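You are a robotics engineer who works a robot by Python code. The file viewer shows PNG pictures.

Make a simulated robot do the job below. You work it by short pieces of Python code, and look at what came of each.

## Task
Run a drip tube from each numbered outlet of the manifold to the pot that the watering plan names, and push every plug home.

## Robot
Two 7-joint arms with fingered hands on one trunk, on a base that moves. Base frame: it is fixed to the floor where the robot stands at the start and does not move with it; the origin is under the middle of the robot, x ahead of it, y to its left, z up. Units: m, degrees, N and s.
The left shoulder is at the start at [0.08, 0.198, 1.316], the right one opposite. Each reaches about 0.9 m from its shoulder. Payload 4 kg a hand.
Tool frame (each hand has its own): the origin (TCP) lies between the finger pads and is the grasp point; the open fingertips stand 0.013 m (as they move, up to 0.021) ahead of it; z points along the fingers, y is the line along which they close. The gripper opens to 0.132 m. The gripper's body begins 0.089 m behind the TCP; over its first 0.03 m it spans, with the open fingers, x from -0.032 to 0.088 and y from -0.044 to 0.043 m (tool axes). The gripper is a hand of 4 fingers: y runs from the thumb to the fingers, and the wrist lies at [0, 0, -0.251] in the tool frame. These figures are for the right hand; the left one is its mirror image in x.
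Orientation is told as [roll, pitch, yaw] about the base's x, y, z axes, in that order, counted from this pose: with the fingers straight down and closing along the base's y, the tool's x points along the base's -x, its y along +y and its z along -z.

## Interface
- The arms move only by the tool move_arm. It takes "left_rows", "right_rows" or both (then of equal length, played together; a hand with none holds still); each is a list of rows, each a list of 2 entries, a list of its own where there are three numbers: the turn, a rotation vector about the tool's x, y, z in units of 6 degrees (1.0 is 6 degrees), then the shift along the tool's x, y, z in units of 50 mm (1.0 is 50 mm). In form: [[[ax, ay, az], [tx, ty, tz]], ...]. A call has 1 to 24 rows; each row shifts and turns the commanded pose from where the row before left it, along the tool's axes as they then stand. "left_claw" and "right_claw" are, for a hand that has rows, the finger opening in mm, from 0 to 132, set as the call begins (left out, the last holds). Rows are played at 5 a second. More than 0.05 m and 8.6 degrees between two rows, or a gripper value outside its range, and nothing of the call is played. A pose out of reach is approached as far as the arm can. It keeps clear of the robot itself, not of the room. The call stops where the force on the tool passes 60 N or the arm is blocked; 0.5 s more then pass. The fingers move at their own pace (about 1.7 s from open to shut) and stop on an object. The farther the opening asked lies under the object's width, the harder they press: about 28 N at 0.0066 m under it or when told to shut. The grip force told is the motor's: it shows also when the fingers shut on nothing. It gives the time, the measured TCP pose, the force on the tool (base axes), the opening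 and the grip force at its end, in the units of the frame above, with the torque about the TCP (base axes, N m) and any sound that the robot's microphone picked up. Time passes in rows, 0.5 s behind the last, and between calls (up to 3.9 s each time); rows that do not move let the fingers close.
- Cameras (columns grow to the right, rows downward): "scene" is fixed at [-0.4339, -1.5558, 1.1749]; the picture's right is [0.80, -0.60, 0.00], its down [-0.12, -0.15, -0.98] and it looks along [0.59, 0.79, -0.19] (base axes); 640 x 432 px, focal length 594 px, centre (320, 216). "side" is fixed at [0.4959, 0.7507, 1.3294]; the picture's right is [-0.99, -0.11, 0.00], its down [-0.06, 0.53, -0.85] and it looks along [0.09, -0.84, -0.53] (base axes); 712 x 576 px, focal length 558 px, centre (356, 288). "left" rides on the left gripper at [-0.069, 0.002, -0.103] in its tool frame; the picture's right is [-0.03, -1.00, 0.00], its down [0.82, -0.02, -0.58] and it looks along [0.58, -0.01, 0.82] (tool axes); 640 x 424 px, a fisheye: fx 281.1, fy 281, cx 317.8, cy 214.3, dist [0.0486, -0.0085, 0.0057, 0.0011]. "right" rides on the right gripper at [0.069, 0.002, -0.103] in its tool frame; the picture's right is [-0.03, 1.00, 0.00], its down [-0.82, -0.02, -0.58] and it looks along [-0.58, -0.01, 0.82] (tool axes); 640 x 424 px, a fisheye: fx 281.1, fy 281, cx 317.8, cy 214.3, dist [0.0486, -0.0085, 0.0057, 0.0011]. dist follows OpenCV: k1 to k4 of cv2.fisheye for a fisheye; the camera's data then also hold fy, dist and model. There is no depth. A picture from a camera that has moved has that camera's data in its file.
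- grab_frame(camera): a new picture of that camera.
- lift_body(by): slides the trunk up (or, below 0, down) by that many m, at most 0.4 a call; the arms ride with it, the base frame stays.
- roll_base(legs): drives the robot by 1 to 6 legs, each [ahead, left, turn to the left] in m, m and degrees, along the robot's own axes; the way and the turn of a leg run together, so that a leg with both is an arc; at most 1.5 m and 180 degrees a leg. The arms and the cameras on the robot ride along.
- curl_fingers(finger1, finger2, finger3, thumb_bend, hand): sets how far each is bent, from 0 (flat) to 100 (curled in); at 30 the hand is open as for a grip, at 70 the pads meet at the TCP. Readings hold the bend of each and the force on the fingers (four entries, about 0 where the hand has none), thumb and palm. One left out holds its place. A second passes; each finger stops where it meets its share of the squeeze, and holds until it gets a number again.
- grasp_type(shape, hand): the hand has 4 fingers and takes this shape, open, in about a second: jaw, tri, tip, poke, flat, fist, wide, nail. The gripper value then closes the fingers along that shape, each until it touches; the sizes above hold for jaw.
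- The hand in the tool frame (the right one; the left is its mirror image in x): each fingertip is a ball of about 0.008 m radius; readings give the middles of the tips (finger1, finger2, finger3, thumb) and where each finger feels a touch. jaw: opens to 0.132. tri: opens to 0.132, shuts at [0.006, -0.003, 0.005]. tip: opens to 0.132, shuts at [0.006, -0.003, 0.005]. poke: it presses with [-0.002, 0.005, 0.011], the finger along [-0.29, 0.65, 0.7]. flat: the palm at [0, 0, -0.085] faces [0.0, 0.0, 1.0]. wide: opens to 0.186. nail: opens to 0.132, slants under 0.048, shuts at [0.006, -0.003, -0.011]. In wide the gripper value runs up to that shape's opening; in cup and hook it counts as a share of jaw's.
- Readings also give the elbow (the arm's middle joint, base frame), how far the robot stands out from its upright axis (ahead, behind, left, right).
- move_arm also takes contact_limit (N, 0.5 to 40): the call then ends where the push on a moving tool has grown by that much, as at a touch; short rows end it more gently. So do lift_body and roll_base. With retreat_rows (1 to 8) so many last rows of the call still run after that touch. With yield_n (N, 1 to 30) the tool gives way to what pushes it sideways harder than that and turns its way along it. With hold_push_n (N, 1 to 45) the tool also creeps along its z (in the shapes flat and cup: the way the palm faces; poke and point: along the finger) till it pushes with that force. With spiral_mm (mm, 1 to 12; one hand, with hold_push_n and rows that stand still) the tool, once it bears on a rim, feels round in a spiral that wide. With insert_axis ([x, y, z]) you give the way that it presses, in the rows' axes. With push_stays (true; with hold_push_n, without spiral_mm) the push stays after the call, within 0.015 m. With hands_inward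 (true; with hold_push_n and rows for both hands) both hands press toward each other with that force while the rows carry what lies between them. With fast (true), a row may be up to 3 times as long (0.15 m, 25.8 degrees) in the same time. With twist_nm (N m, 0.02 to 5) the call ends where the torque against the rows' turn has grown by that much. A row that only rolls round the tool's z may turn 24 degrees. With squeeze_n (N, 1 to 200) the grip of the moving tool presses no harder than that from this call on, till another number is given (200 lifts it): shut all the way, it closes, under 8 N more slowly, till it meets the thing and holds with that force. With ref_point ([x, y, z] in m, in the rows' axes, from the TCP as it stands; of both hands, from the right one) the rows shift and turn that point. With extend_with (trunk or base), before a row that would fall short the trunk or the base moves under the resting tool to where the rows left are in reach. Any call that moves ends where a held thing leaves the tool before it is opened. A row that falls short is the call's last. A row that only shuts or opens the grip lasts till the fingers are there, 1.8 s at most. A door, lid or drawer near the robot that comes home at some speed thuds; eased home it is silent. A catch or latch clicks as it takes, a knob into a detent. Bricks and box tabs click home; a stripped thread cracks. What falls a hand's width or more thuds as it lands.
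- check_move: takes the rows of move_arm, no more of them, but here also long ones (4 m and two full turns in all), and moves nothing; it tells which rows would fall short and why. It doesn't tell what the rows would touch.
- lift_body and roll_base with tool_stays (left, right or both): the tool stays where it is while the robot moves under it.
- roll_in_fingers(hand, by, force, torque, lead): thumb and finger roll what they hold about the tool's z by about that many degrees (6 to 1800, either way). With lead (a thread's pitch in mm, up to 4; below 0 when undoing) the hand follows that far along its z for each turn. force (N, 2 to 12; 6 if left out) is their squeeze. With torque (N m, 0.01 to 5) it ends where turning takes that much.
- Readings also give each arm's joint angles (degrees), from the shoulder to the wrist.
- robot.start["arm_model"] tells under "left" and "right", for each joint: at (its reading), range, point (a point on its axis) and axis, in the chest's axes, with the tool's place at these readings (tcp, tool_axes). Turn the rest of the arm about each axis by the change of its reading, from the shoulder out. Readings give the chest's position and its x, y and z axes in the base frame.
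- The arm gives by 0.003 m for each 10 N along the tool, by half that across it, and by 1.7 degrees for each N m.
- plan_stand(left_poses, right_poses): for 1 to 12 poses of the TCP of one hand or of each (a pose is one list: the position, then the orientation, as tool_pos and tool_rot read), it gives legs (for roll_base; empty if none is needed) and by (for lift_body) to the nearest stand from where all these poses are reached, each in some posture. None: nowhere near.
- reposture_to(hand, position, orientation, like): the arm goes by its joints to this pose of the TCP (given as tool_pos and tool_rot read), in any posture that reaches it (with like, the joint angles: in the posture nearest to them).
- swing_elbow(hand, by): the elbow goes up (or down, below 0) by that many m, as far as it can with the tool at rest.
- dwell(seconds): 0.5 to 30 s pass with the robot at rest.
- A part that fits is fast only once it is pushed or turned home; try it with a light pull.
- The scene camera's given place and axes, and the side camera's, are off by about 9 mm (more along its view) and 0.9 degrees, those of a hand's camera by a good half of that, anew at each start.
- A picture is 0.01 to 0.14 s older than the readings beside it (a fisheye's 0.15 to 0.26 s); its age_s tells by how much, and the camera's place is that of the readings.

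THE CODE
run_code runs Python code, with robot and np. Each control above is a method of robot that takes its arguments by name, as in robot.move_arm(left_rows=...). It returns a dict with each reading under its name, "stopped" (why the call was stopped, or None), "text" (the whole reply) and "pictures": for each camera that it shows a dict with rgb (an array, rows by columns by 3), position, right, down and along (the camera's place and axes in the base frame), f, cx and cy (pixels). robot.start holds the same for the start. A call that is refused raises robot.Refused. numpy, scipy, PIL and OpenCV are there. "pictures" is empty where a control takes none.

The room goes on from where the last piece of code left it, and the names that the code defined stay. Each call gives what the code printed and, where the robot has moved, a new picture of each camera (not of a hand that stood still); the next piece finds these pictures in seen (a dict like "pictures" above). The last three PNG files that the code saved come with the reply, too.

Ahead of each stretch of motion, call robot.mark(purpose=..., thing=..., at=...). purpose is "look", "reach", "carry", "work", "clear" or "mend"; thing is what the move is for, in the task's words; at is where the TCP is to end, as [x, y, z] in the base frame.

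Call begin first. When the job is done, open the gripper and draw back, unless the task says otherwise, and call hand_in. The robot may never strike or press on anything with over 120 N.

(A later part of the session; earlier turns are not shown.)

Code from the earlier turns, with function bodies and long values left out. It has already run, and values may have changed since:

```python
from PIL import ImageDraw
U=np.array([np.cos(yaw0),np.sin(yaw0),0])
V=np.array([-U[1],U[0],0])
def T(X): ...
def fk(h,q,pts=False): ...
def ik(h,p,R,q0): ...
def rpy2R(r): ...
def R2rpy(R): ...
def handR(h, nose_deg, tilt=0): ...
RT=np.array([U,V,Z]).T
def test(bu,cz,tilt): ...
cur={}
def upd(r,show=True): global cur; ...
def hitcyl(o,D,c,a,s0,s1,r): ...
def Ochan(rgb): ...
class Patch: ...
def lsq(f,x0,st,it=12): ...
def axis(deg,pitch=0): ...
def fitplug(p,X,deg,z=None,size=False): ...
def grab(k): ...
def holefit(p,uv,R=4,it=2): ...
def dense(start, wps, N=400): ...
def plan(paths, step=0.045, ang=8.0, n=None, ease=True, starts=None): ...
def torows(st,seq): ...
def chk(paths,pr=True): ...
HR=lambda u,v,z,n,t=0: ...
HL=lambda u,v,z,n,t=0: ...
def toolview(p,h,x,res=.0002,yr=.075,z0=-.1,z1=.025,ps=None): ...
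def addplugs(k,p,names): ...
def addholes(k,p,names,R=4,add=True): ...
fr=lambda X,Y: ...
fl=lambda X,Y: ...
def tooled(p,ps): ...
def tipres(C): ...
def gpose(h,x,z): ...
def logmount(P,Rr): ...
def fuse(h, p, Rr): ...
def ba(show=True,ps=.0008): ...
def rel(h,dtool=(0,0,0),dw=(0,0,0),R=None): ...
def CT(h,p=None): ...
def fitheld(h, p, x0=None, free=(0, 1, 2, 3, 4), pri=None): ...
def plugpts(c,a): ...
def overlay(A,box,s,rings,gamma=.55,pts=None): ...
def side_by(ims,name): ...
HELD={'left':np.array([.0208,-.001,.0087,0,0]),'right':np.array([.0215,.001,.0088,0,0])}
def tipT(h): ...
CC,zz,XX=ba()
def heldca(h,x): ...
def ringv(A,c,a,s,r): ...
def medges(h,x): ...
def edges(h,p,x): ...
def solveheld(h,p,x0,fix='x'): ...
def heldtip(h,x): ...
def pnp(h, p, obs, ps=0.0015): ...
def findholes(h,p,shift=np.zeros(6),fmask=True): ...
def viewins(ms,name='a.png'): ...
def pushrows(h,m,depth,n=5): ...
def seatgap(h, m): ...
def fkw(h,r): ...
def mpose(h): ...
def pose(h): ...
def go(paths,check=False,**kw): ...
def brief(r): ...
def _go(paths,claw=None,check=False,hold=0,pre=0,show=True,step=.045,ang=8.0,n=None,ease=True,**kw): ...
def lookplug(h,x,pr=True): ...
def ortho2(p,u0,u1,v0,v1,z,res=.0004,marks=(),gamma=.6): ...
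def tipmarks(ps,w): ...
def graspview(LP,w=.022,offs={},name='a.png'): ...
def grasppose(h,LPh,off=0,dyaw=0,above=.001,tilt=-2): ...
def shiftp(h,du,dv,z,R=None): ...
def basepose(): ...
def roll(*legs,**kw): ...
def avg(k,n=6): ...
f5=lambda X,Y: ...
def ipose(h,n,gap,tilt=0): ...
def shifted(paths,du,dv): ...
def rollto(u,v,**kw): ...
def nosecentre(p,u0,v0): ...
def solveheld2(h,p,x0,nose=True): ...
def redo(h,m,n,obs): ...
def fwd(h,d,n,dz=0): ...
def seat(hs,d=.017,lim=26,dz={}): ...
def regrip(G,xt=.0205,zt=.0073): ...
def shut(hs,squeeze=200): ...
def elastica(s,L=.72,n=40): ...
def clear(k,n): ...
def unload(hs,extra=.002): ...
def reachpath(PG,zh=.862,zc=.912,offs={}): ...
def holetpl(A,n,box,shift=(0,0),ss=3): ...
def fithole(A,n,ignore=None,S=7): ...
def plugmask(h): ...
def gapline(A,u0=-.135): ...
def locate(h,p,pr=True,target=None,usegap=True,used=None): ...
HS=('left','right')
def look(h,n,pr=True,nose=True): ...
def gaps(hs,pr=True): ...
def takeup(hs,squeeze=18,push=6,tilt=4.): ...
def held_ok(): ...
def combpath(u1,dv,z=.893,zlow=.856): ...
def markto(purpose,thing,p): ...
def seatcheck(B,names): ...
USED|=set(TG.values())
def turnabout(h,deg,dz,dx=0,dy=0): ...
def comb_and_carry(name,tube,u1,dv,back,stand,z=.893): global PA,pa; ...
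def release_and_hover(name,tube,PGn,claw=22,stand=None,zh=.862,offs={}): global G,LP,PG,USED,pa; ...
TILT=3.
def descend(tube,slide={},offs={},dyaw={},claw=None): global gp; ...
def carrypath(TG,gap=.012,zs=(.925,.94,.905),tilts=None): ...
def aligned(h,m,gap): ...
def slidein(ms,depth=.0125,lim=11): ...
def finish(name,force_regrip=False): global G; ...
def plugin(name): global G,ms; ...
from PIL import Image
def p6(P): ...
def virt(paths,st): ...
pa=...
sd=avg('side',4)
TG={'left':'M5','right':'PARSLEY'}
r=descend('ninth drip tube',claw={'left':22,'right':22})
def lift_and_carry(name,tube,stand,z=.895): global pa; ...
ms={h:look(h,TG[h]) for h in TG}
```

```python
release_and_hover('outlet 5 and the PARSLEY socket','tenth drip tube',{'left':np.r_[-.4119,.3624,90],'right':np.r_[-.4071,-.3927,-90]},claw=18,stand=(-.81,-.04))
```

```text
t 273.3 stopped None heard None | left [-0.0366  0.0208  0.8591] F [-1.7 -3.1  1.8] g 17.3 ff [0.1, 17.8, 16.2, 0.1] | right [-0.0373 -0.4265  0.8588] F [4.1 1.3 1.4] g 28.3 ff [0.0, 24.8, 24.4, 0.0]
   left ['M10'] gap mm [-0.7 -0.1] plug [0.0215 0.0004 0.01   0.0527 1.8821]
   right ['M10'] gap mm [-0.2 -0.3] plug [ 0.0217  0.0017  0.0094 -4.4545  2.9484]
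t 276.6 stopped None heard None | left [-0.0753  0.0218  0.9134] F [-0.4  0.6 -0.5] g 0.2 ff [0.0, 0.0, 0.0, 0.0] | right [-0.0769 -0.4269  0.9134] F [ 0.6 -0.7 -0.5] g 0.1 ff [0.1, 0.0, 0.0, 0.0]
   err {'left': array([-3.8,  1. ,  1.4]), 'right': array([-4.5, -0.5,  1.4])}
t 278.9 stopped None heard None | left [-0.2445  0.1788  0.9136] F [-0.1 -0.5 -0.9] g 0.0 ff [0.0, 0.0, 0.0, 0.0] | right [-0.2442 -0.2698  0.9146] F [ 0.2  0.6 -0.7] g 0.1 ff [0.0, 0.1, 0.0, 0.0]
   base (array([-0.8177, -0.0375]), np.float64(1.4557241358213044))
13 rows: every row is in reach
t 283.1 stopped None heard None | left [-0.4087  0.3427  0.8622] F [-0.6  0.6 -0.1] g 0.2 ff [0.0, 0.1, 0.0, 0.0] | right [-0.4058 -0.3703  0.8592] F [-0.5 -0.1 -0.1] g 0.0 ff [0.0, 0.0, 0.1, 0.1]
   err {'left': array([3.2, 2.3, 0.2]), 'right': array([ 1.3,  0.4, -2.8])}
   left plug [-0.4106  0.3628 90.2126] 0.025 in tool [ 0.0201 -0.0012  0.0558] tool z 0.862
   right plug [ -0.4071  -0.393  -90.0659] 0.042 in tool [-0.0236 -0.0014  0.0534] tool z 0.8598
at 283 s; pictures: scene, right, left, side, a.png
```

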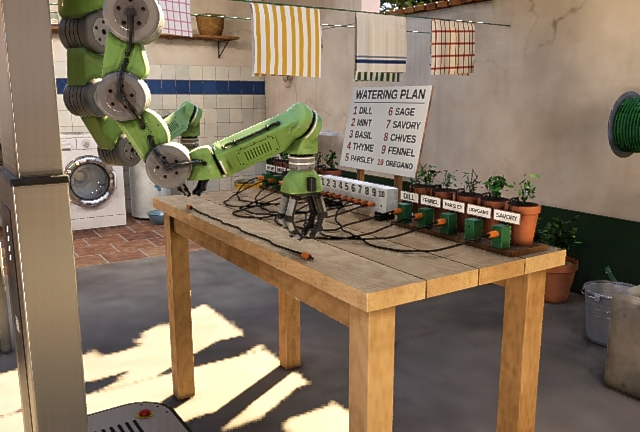

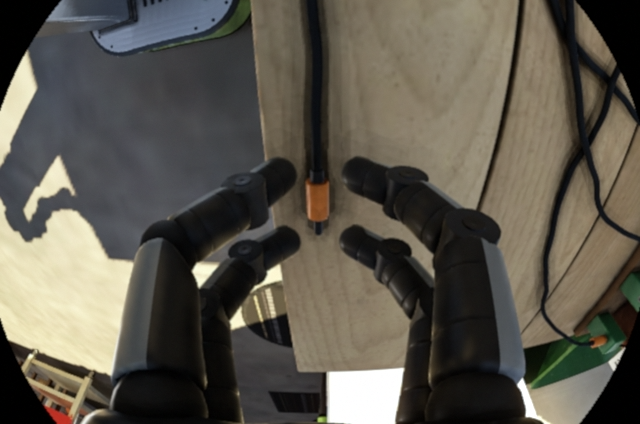

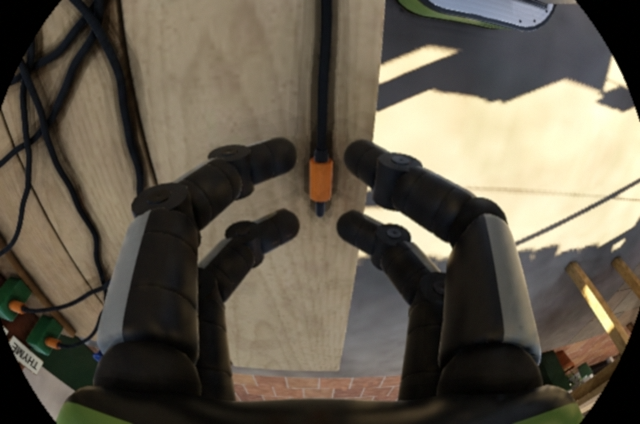

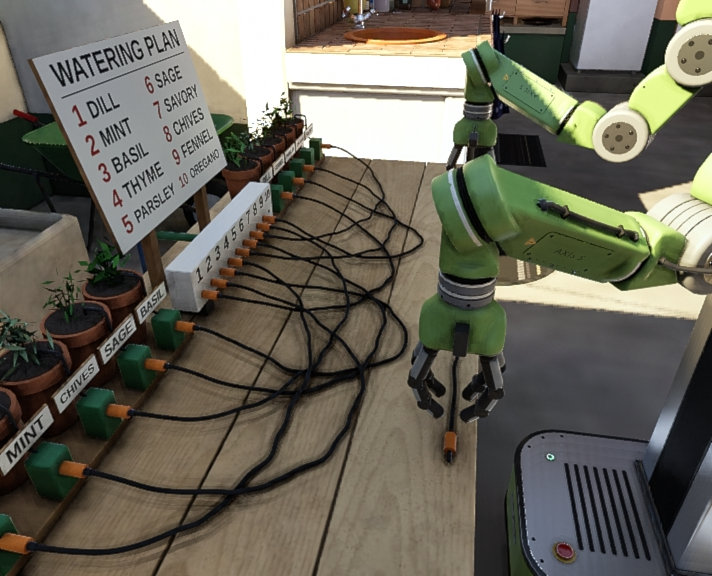

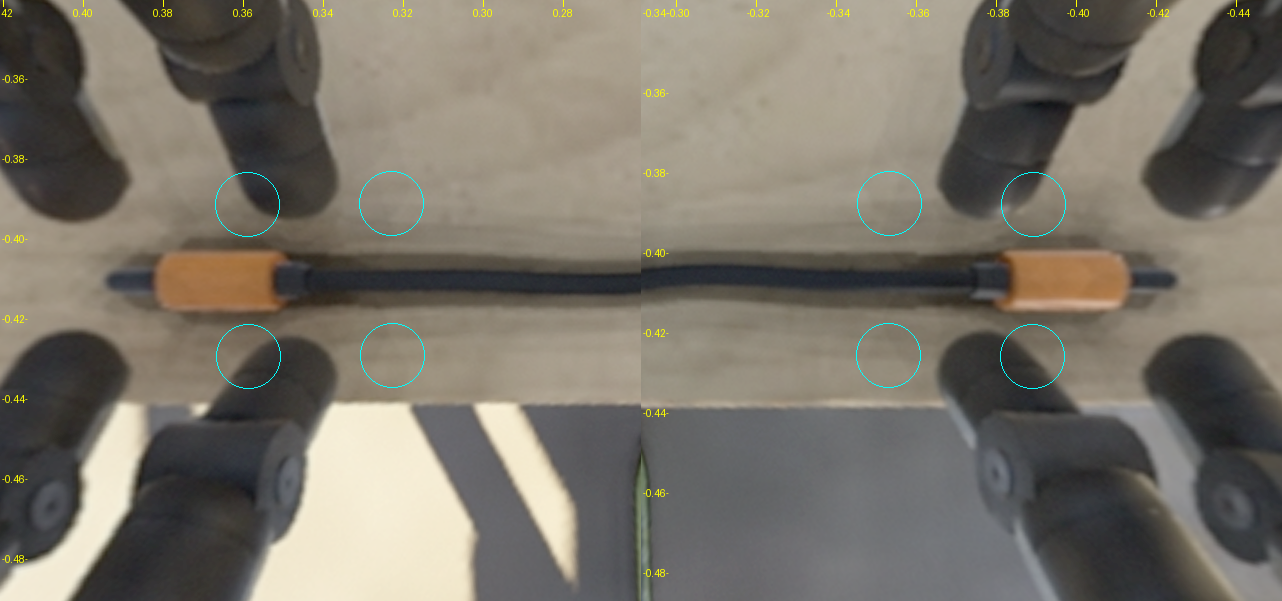

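```python
TG={'left':'M10','right':'OREGANO'}
r=descend('tenth drip tube',offs={'right':-.002*V,'left':.001*V},claw={'left':22,'right':22}); assert not r['stopped']
takeup(HS,tilt=TILT)
assert all(.017<HELD[h][0]<.0265 for h in HS)
lift_and_carry('outlet 10 and OREGANO','tenth drip tube',(-.645,-.22))
plugin('outlet 10 and the OREGANO socket')
```

```text
t 284.3 stopped None heard None | left [-0.411   0.3399  0.8159] F [ 0.1  0.6 -0.8] g 0.0 ff [0.1, 0.0, 0.1, 0.0] | right [-0.4062 -0.3752  0.8164] F [-0.1  0.3 -0.4] g 0.1 ff [0.1, 0.0, 0.0, 0.0]
   err {'left': array([ 2. , -0.1, -1.1]), 'right': array([ 2.3, -0.4, -3. ])}
t 285.3 stopped None heard None | left [-0.4089  0.3392  0.8155] F [-1.  -1.4  8. ] g 0.1 ff [0.0, 2.6, 4.8, 0.1] | right [-0.4068 -0.375   0.8146] F [-1.2  0.3  8.4] g 0.0 ff [0.0, 2.5, 4.8, 0.1]
   left open [ 0.0233 -0.0019  0.0085 -0.3111  3.    ] [-0.35  0.44  0.   -0.    1.45]
   right open [ 0.0181 -0.0004  0.0085  0.2577  3.    ] [-0.33  0.42 -0.    0.    1.65]
t 286.8 stopped None heard None | left [-0.4082  0.3402  0.8152] F [0.5 0.7 7.7] g 18.3 ff [3.1, 6.6, 9.4, 0.0] | right [-0.4059 -0.3756  0.8137] F [ 0.7 -0.4  6.8] g 18.3 ff [0.1, 13.0, 10.5, 0.1]
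   left shut [ 0.0233 -0.0005  0.0097 -0.7508  4.0128] [-0.    0.   -0.    0.    0.54] [[-0.0139, 0.0071, 0.0158], [0.018, 0.0056, 0.0061], [0.0203, -0.0089, 0.0089], None]
   right shut [ 0.0181 -0.      0.0086 -1.4034  2.4678] [0.   0.   0.   0.   0.55] [None, [-0.0203, 0.0081, 0.0079], [-0.0195, -0.0068, 0.0077], None]
4 rows: every row is in reach
t 288.3 stopped None heard None | left [-0.4109  0.3392  0.8921] F [ 0.2 -0.8 -1.1] g 18.7 ff [0.1, 16.2, 15.9, 0.0] | right [-0.4075 -0.3723  0.8921] F [-0.9  0.1  0. ] g 18.5 ff [0.0, 17.0, 16.1, 0.0]
   err {'left': array([-2.7, -0.1, -2.9]), 'right': array([-1.5,  2.3, -2.9])}
   left held [ 0.0233 -0.0009  0.0093 -1.1038  4.9461]
   right held [ 0.0181 -0.0003  0.0088 -2.0198  2.4296]
t 291.0 stopped None heard None | left [-0.2366  0.1505  0.8925] F [ 0.  -0.4 -0.4] g 18.0 ff [0.0, 14.8, 15.4, 0.1] | right [-0.2392 -0.5612  0.8905] F [ 0.3  0.3 -0.6] g 17.7 ff [0.0, 17.0, 16.1, 0.0]
   base (array([-0.6505, -0.2248]), np.float64(1.1557241358213046))
   left held [ 0.0233 -0.0006  0.0103 -0.7065  3.7137]
   right held [ 0.0181 -0.0003  0.0089 -2.0762  1.9524]
14 rows: every row is in reach
t 294.9 stopped None heard None | left [-0.0688 -0.1579  0.8548] F [ 0.2  0.6 -0.2] g 4.9 ff [0.1, 6.1, 6.0, 0.1] | right [-0.0618 -0.5102  0.8574] F [-0.2  0.5  0.1] g 17.6 ff [0.0, 16.4, 16.6, 0.1]
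   err {'left': array([-1.6,  2.6, -3.4]), 'right': array([-1. , -0.1,  1.1])}
   left ['M10'] maxres 0.01 gap pts 18 gapres 0.1 tool [-0.0694 -0.1594  0.8551]
   left held [ 0.0233 -0.      0.0119 -0.1694  3.196 ] res [0.89 0.1 ] hole-tip uvz mm [14.2 -0.6  4.9] angle [ 0.  -1.4  0.4]
   right ['OREGANO'] maxres 0.01 gap pts 21 gapres 0.1 tool [-0.0628 -0.51    0.8564]
   right held [ 0.0181 -0.0008  0.0093 -1.0509 -0.368 ] res [0.21 0.2 ] hole-tip uvz mm [14.1 -0.   1.8] angle [ 0.  -1.1 -1.1]
t 295.9 stopped None heard None | left [-0.0595 -0.1602  0.8611] F [ 0.  -0.2  0.9] g 4.9 ff [0.1, 4.5, 4.5, 0.1] | right [-0.051  -0.5094  0.8591] F [-0.2  0.6  0.1] g 18.0 ff [0.1, 16.3, 16.7, 0.0]
   err {'left': array([-2.1,  1.1, -1.9]), 'right': array([0.2, 0.6, 0.9])}
   left ['M10'] maxres 0.01 gap pts 6 gapres None tool [-0.0595 -0.1605  0.8605]
   left held [ 0.0233 -0.      0.0121 -0.796   3.2178] res [2.16 0.7 ] hole-tip uvz mm [ 4.4  0.2 -0.4] angle [ 0.  -1.5  1. ]
   right [] maxres 0.0 gap pts 7 gapres None tool [-0.0509 -0.5097  0.8588]
   right held [ 0.0181 -0.0007  0.0093 -1.6109 -0.4239] res [-5.5 -0.6] hole-tip uvz mm [ 2.2 -0.1 -0.5] angle [ 0.  -1.1 -1.7]
Traceback (most recent call last):
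  File "code90", line 6, in <module>
    plugin('outlet 10 and the OREGANO socket')
    ~~~~~~^^^^^^^^^^^^^^^^^^^^^^^^^^^^^^^^^^^^
  File "code63", line 39, in plugin
    assert all(np.linalg.norm(ms[h]['d'][1:])<.0045 and (TG[h] in ms[h]['obs'] or len(ms[h]['obs'])>=2) for h in TG),'second look'
           ~~~^^^^^^^^^^^^^^^^^^^^^^^^^^^^^^^^^^^^^^^^^^^^^^^^^^^^^^^^^^^^^^^^^^^^^^^^^^^^^^^^^^^^^^^^^^^^^^^^^^^^^^
AssertionError: second look
at 296 s; pictures: scene, right, left, side, a.png
```

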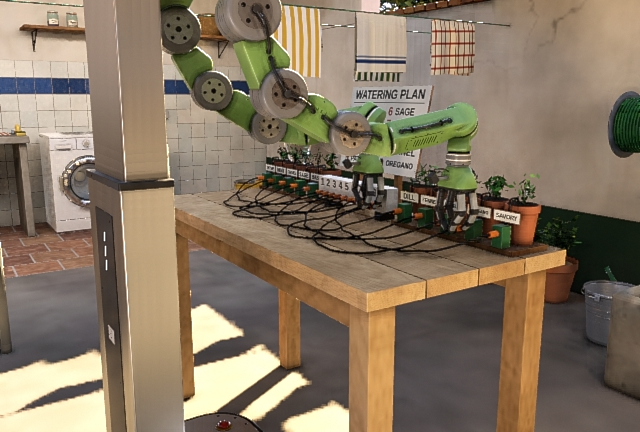

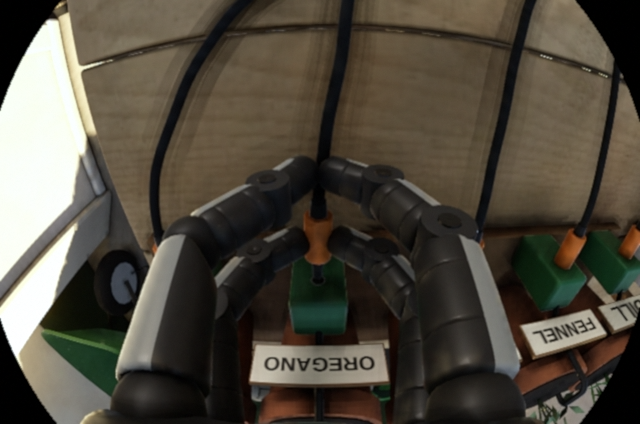

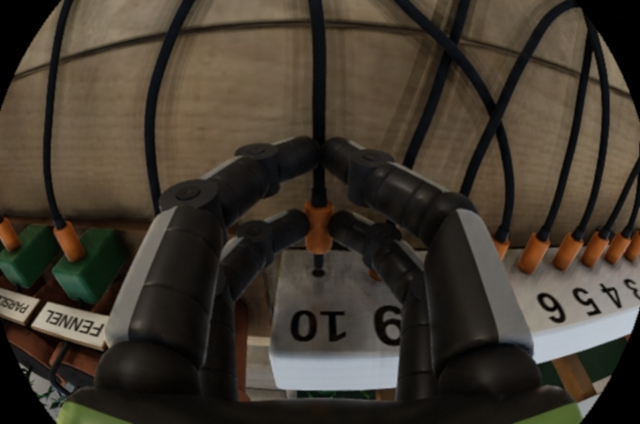

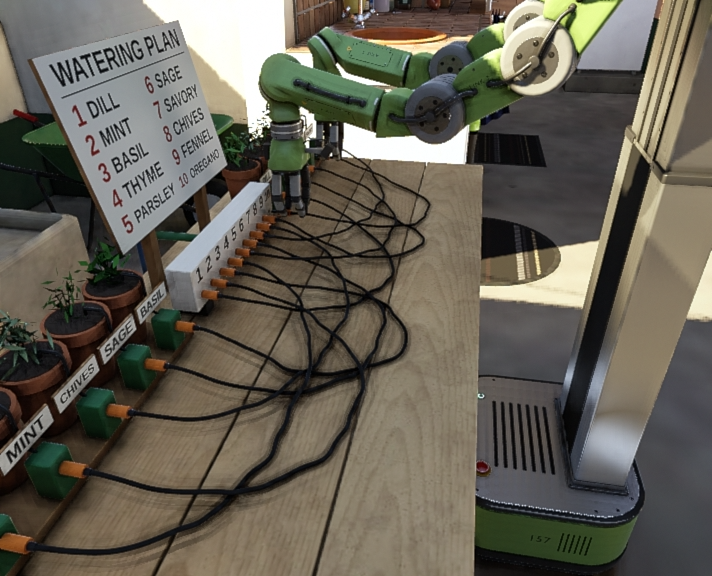

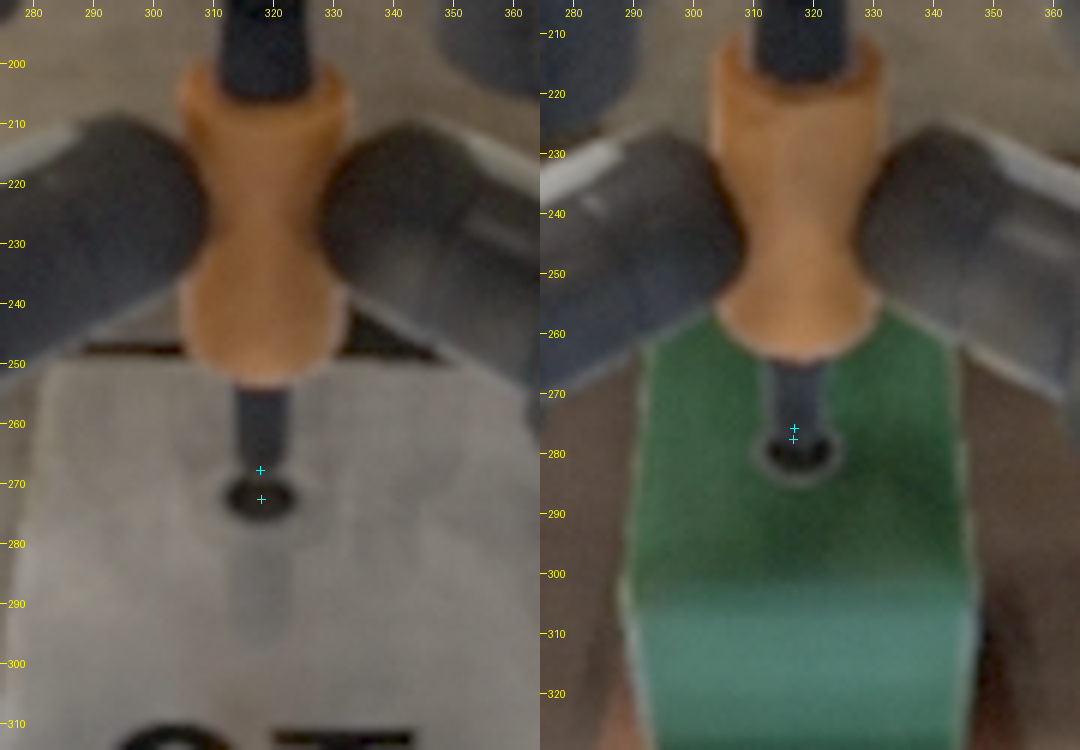

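```python
ms={h:look(h,TG[h]) for h in TG}; viewins(ms)
m=ms['right']
if 'OREGANO' not in m['obs']:
    dd=np.array([.0007,.0003,.0007]); m['d']=m['d']+dd; m['hole']=m['hole']+m['tp'][1].T@RT@dd
assert all(np.linalg.norm(ms[h]['d'][1:])<.0045 for h in TG)
markto('work','plugs into outlet 10 and the OREGANO socket',pose('left')[0]+.021*U)
r=slidein(ms,.0135); G=gaps(TG); viewins(G,'b.png')
assert all(G[h]['g'].mean()<.0105 for h in G),'not in'
r=finish('outlet 10 and the OREGANO socket')
```

```text
left ['M10'] maxres 0.01 gap pts 5 gapres None tool [-0.0595 -0.1605  0.8604]
   left held [ 0.0233 -0.      0.0121 -0.8668  3.2933] res [2.29 0.7 ] hole-tip uvz mm [ 4.4  0.2 -0.4] angle [ 0.  -1.6  1.1]
   right [] maxres 0.0 gap pts 7 gapres None tool [-0.0509 -0.5097  0.8588]
   right held [ 0.0181 -0.0007  0.0093 -1.6636 -0.3843] res [-5.61 -0.5 ] hole-tip uvz mm [ 2.2 -0.1 -0.5] angle [ 0.  -1.1 -1.7]
t 297.3 stopped None heard None | left [-0.0438 -0.1601  0.861 ] F [-5.8  0.3  0.4] g 5.2 ff [0.1, 3.8, 4.4, 0.1] | right [-0.0374 -0.51    0.8592] F [-4.2  1.   0.6] g 17.6 ff [0.0, 15.9, 16.1, 0.0]
   left [] gap mm [5.3 5.5] plug [ 0.0222 -0.0006  0.0122  0.3819  2.0327]
   right [] gap mm [3.6 4.7] plug [ 0.0189 -0.0015  0.0108  0.0621  0.9664]
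   regrip ['left']
t 298.3 stopped None heard None | left [-0.0423 -0.1591  0.8565] F [ 0.3 -0.6  0.9] g 0.0 ff [0.0, 0.0, 0.1, 0.1] | right [-0.0371 -0.51    0.8592] F [-4.6  1.1  0.6] g 17.8 ff [0.0, 16.0, 15.9, 0.0]
   left [] gap mm [7.1 6.9] plug [0.0205 0.0011 0.0082 0.2584 1.7576]
t 299.6 stopped None heard None | left [-0.0422 -0.1589  0.8567] F [0.6 0.4 0.5] g 24.8 ff [0.0, 1.4, 0.7, 0.0] | right [-0.037  -0.51    0.8592] F [-5.   1.1  0.3] g 18.2 ff [0.0, 15.9, 16.2, 0.0]
t 300.9 stopped None heard snap, snap | left [-0.0357 -0.1595  0.8576] F [-24.4   4.3   4.9] g 27.5 ff [0.0, 25.2, 27.7, 0.1] | right [-0.0301 -0.5098  0.8583] F [-14.8  -0.9  -0.3] g 17.5 ff [0.1, 15.9, 18.0, 0.0]
   left [] gap mm [-0.2  0.3] plug [0.0203 0.0001 0.0081 0.3854 2.4568]
   right [] gap mm [-2.3  1.3] plug [ 0.0164 -0.0013  0.0106  0.3036  1.0254]
at 301 s; pictures: scene, right, left, side, a.png, b.png, c.png
```

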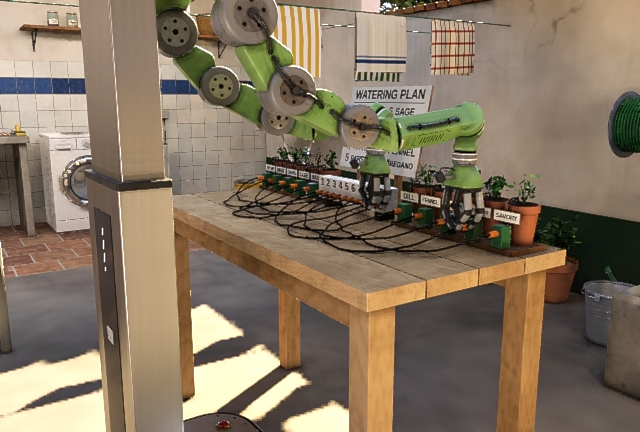

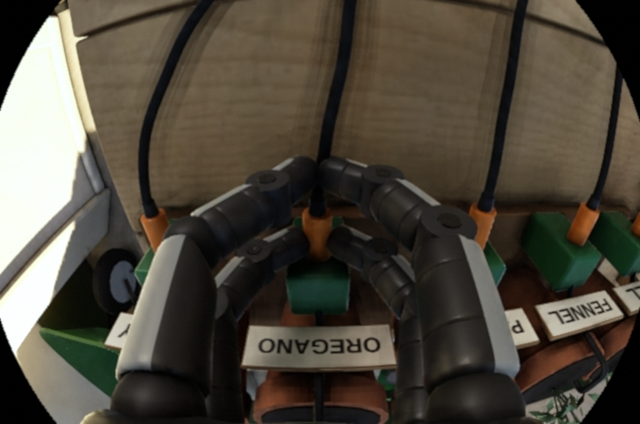

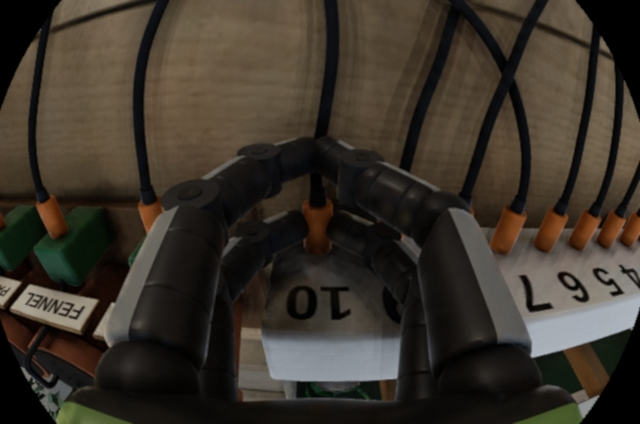

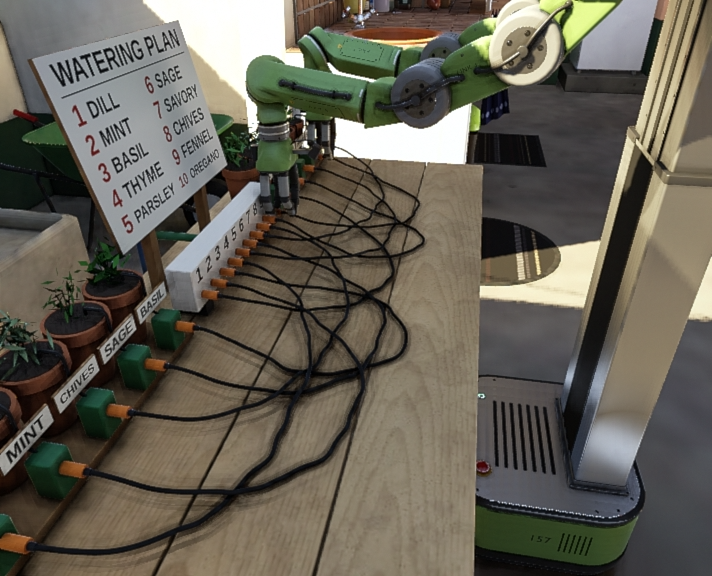

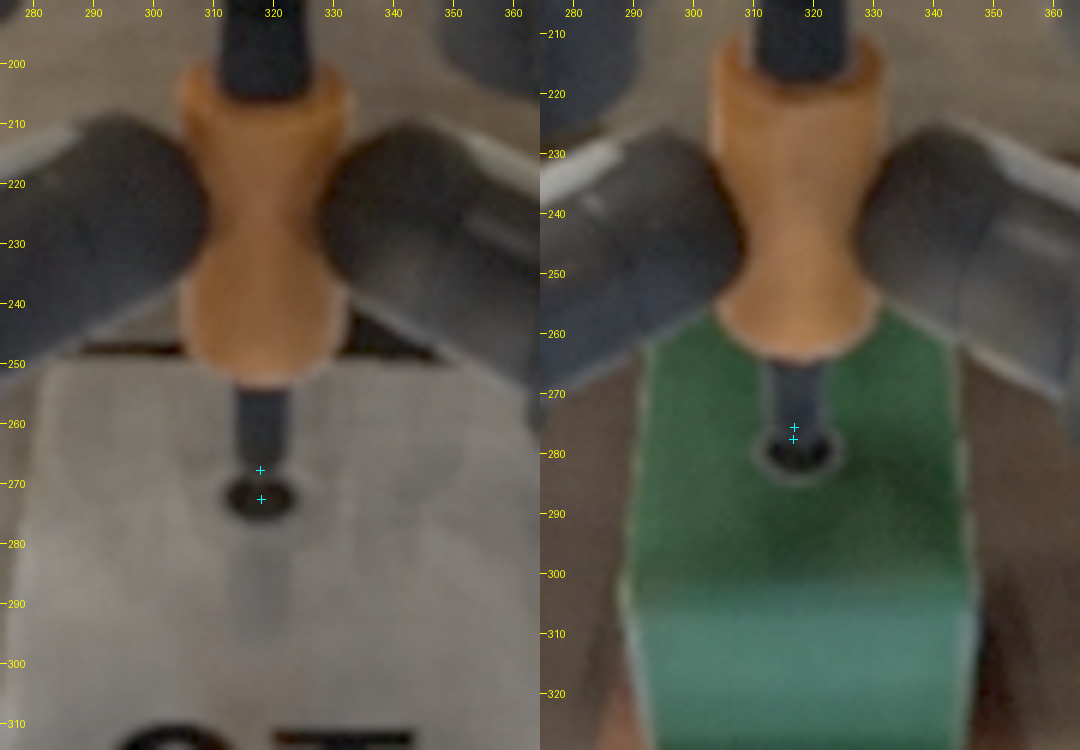

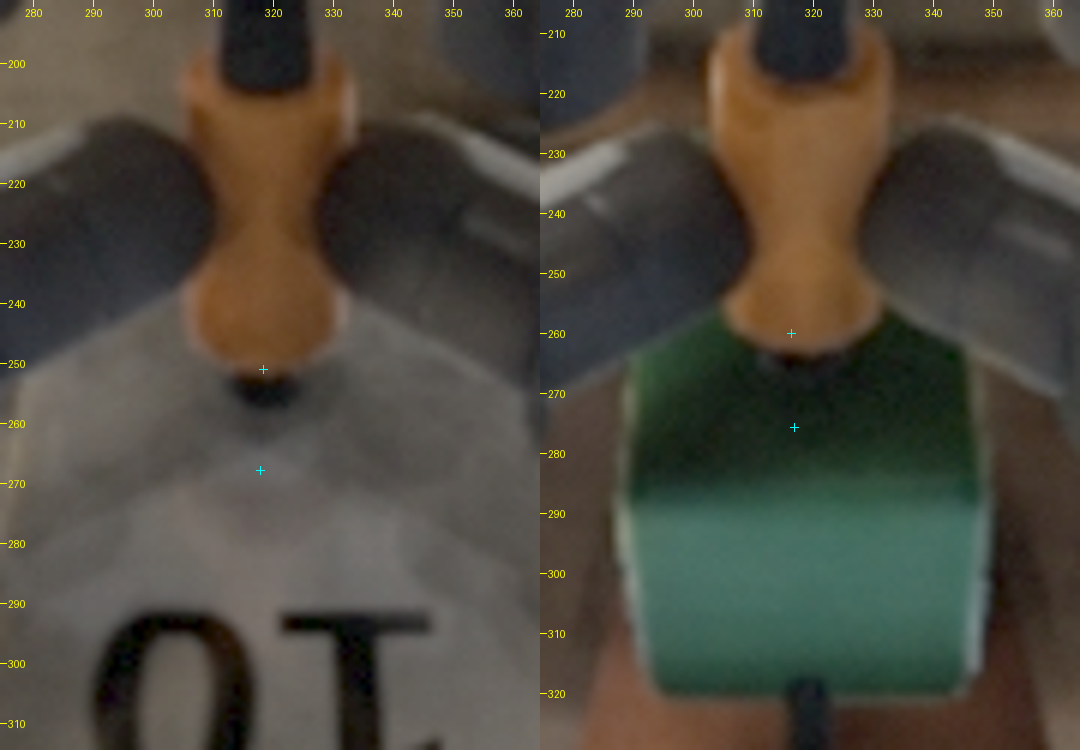

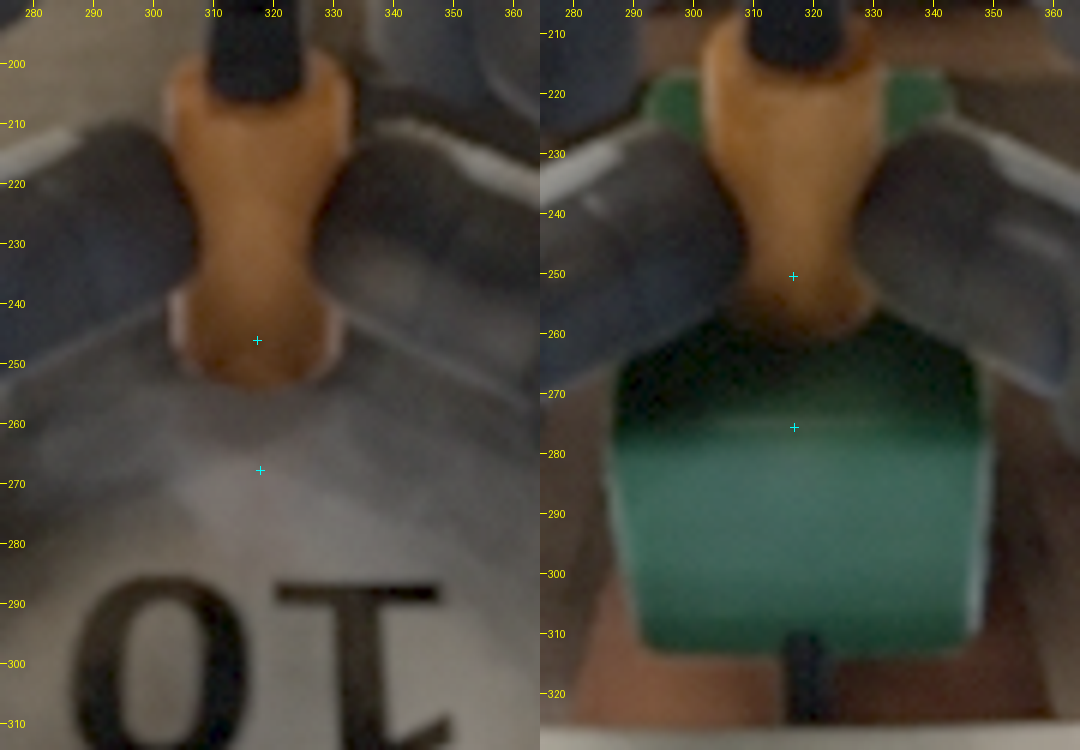

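```python
markto('work','plugs in outlet 10 and the OREGANO socket: light pull to try them',mpose('left')[0])
unload(TG,extra=.0025); G=gaps(TG); USED|=set(TG.values())
end={h:shiftp(h,-.16,0,.965) for h in HS}
pa={h:[shiftp(h,-.007,0,T(pose(h)[0])[2]+.028),shiftp(h,-.05,0,.92),end[h]] for h in HS}
r=go(pa,check=True,step=.035); assert r['ok']
markto('clear','plugs in outlet 10 and the OREGANO socket',end['left'][0])
r=go(pa,claw={h:18 for h in HS},pre=1,step=.035,hold=1)
sd=avg('side',10); sc=avg('scene',10)
Image.fromarray(sd['rgb']).crop((0,120,460,576)).resize((1380,1368),Image.LANCZOS).save('a.png')
Image.fromarray(sc['rgb']).crop((200,140,560,280)).resize((1800,700),Image.LANCZOS).save('b.png')
```

```text
t 301.8 stopped None heard None | left [-0.036  -0.1588  0.8572] F [ 1.8 -0.3 -1. ] g 27.7 ff [0.1, 25.8, 22.8, 0.0] | right [-0.0316 -0.5105  0.8587] F [ 6.   0.7 -0.4] g 18.3 ff [0.1, 15.9, 16.8, 0.1]
   left [] gap mm [-0.6  0.3] plug [0.0212 0.0014 0.0084 0.2869 1.8786]
   right [] gap mm [-2.2 -1. ] plug [ 0.0183 -0.0006  0.0103 -0.0014  0.5373]
7 rows: every row is in reach
t 305.2 stopped None heard None | left [-0.2007 -0.162   0.9659] F [ 0.2 -0.4  0.2] g 0.1 ff [0.1, 0.0, 0.1, 0.1] | right [-0.1933 -0.5094  0.9652] F [0.1 0.7 0.6] g 0.0 ff [0.1, 0.0, 0.0, 0.1]
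   err {'left': array([-4.7, -3.2,  0.9]), 'right': array([-1.6,  1.1,  0.2])}
at 305 s; pictures: scene, right, left, side, a.png, b.png
```

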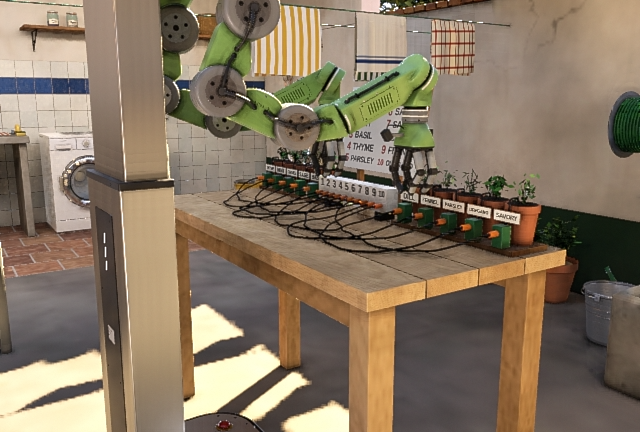

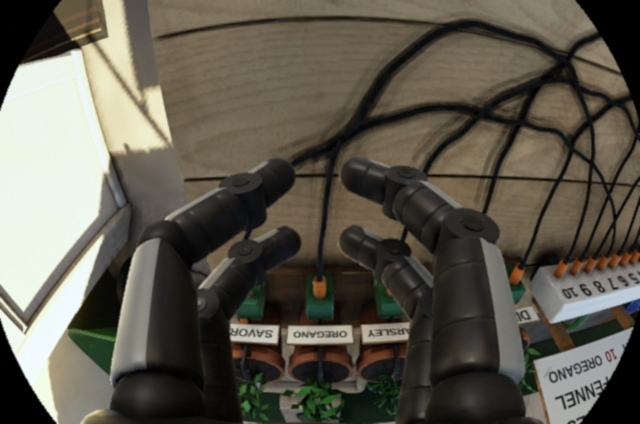

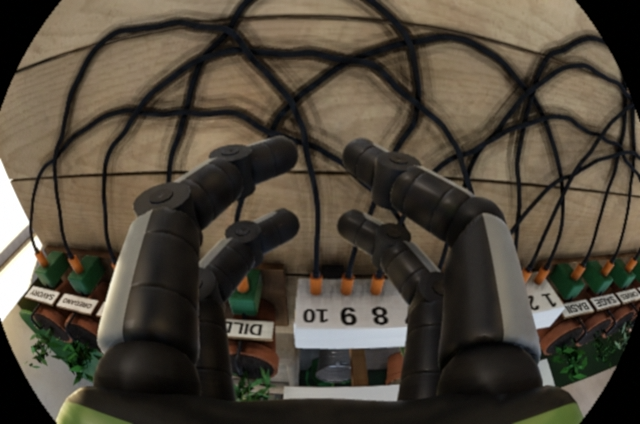

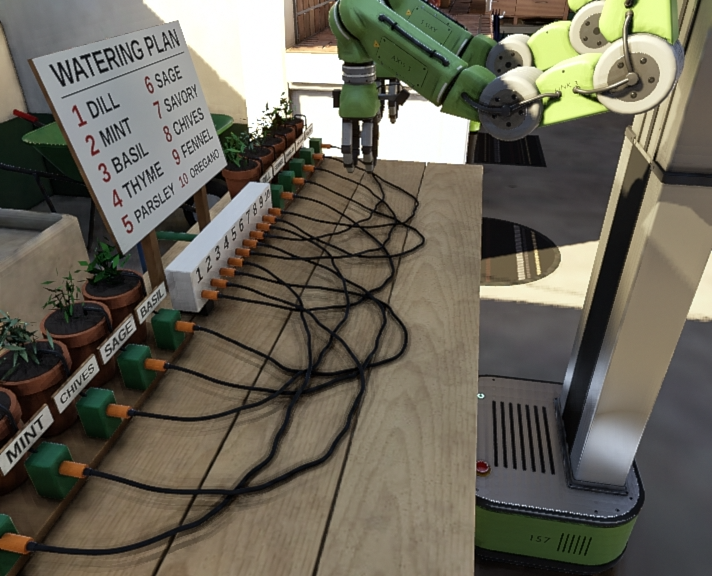

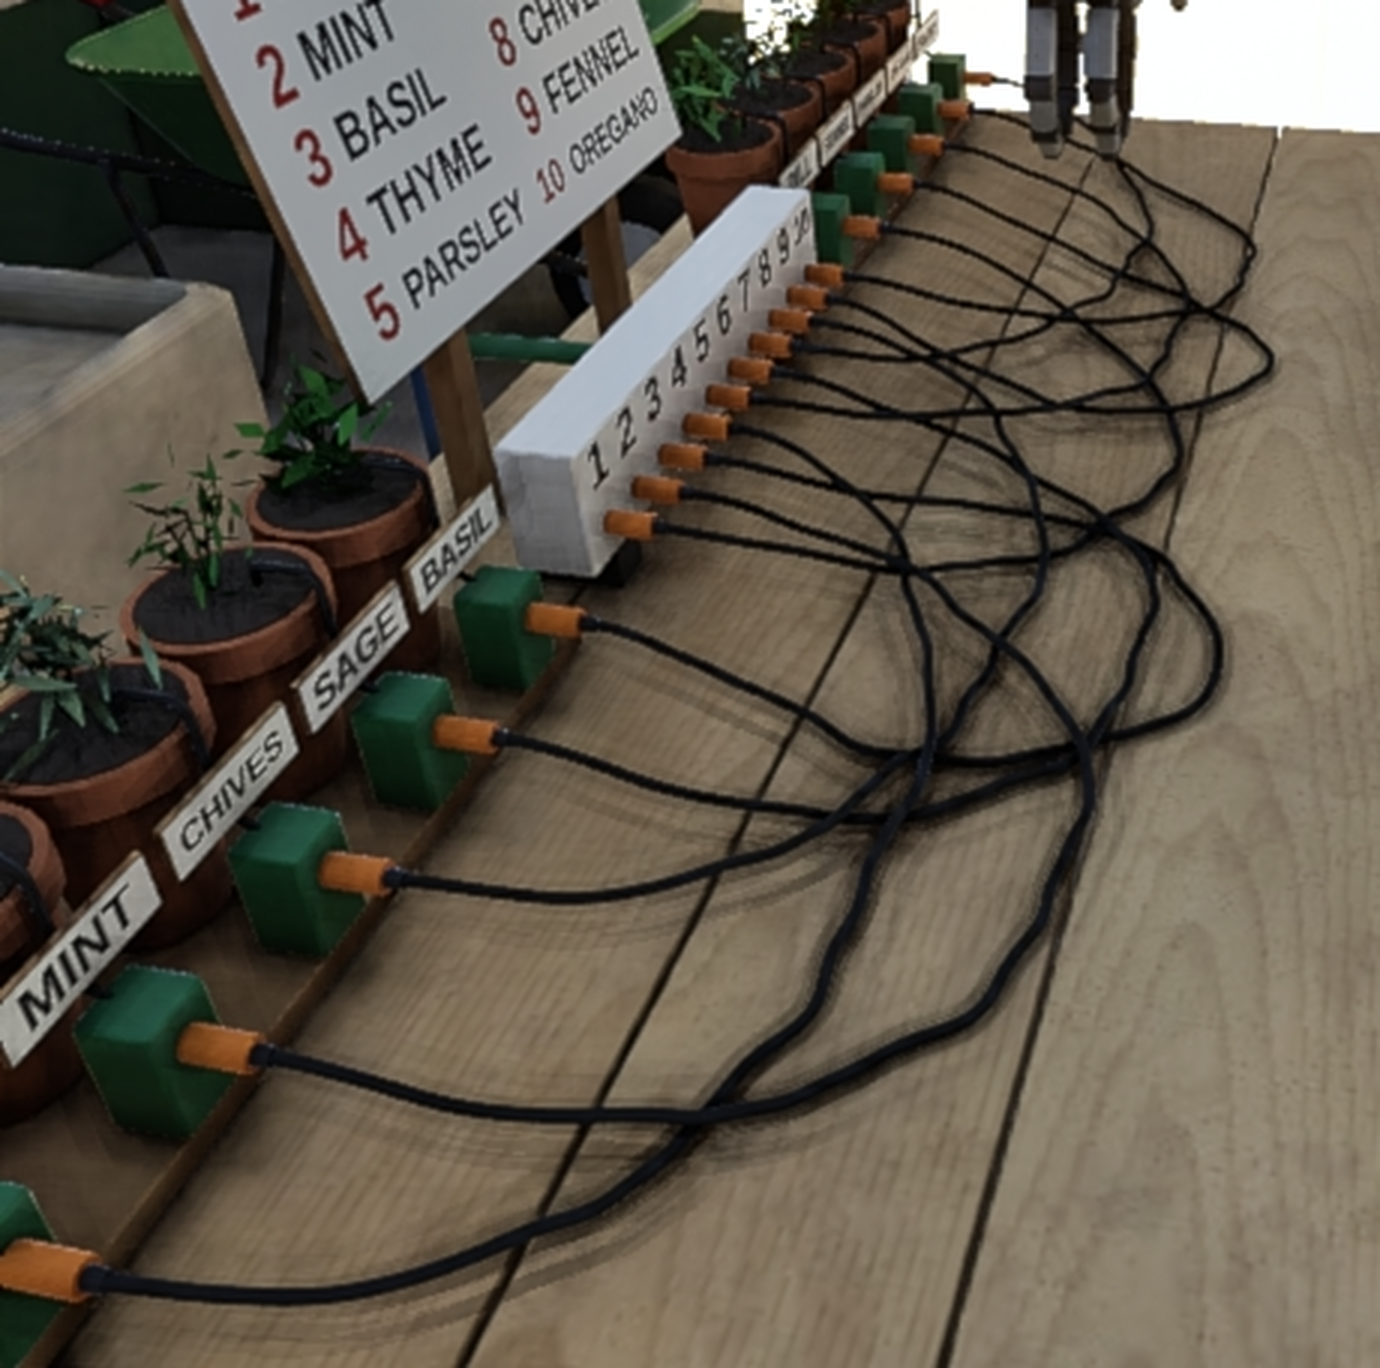

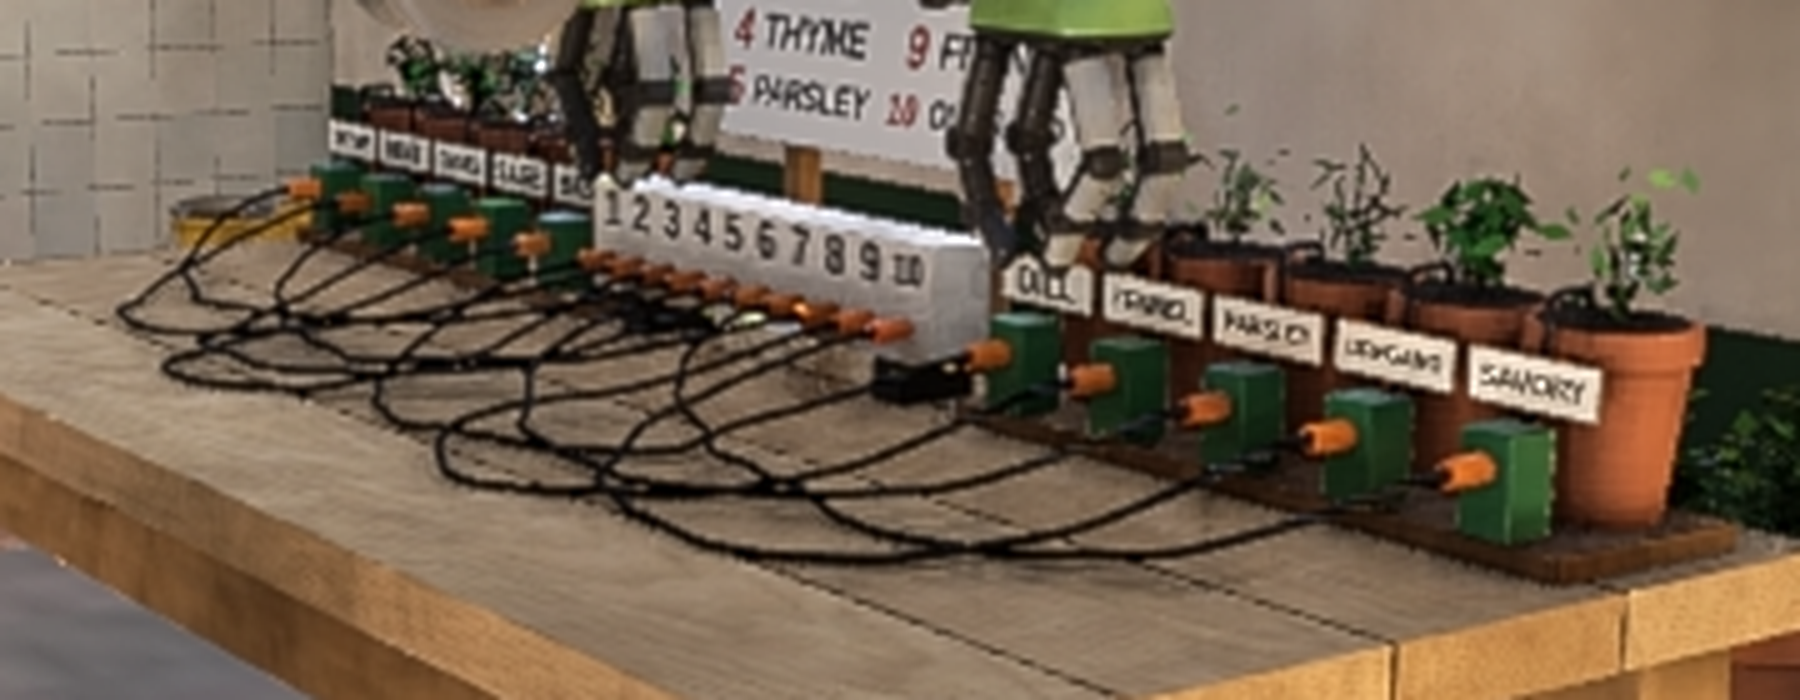

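```python
names=['THYME','MINT','CHIVES','SAGE','BASIL']+['M%d'%i for i in range(1,11)]+['DILL','FENNEL','PARSLEY','OREGANO','SAVORY']
def sc_(B,ns):
    out={}
    for n in ns:
        try: out.update(seatcheck(B,[n]))
        except Exception as e: out[n]=str(e)[:20]
    return out
print('side',sc_(sd,names))
print('scene',sc_(sc,names))
# rectified strip of the plug rows seen by the side camera, socket face drawn as a line
for cam,f in((sd,'a.png'),):
    ims=[]
    for v0,v1 in((.2,.65),(-.22,.23),(-.65,-.2)):
        im=ortho2(cam,-.06,.03,v0,v1,.848,.0003,gamma=.7); d=ImageDraw.Draw(im)
        for n in names:
            t=T(XX[n]); x=(v1-t[1])/.0003; y=(.03-t[0])/.0003; d.line([(x-45,y),(x-30,y)],fill=(0,255,255)); d.line([(x+30,y),(x+45,y)],fill=(0,255,255)); d.text((x-12,y-40),n,fill=(255,0,255))
        ims.append(im)
    Wd=max(i.width for i in ims); o=Image.new('RGB',(Wd,sum(i.height for i in ims))); y=0
    for i in ims: o.paste(i,(0,y)); y+=i.height
    o.save(f)
print(cur['left_opening'] if 'left_opening' in cur else [k for k in cur if 'left' in k])
```

```text
side {'THYME': (-0.2, 0.03), 'MINT': (0.4, 0.04), 'CHIVES': (0.3, 0.05), 'SAGE': (1.2, 0.03), 'BASIL': (1.2, 0.03), 'M1': (1.0, 0.42), 'M2': (1.3, 0.58), 'M3': (1.3, 0.6), 'M4': (1.7, 0.58), 'M5': (1.2, 0.6), 'M6': (1.2, 0.62), 'M7': (1.2, 0.64), 'M8': (1.9, 0.63), 'M9': (1.2, 0.61), 'M10': (1.4, 0.54), 'DILL': (0.9, 0.24), 'FENNEL': (1.3, 0.29), 'PARSLEY': (1.4, 0.37), 'OREGANO': (1.7, 0.43), 'SAVORY': (0.4, 0.54)}
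scene {'THYME': (1.8, 0.25), 'MINT': (2.2, 0.33), 'CHIVES': (0.7, 0.1), 'SAGE': (1.5, 0.06), 'BASIL': (0.0, 0.2), 'M1': (-2.8, 0.4), 'M2': (3.6, 0.5), 'M3': (2.8, 0.59), 'M4': (0.0, 0.53), 'M5': (1.9, 0.55), 'M6': (0.0, 0.52), 'M7': (0.0, 0.52), 'M8': (3.1, 0.54), 'M9': (-0.1, 0.52), 'M10': (3.9, 0.38), 'DILL': (0.8, 0.06), 'FENNEL': (1.1, 0.14), 'PARSLEY': (0.9, 0.16), 'OREGANO': (1.2, 0.1), 'SAVORY': (1.2, 0.17)}
['left_tool_pos', 'left_tool_rot', 'left_contact_force', 'left_wrist_torque', 'left_width', 'left_grasp_force', 'left_shape', 'left_bend', 'left_finger forces', 'left_fingertips', 'left_joint angles', 'left_elbow', 'trunk travel left (down, up)', "left joints allow a turn about the tool's z of", 'left_touch', 'left_mean force', 'stopped in row 4 (left hand)', 'stopped in row 3 (left hand)', 'stopped in row 6 (left hand)']
at 305 s; pictures: a.png
```

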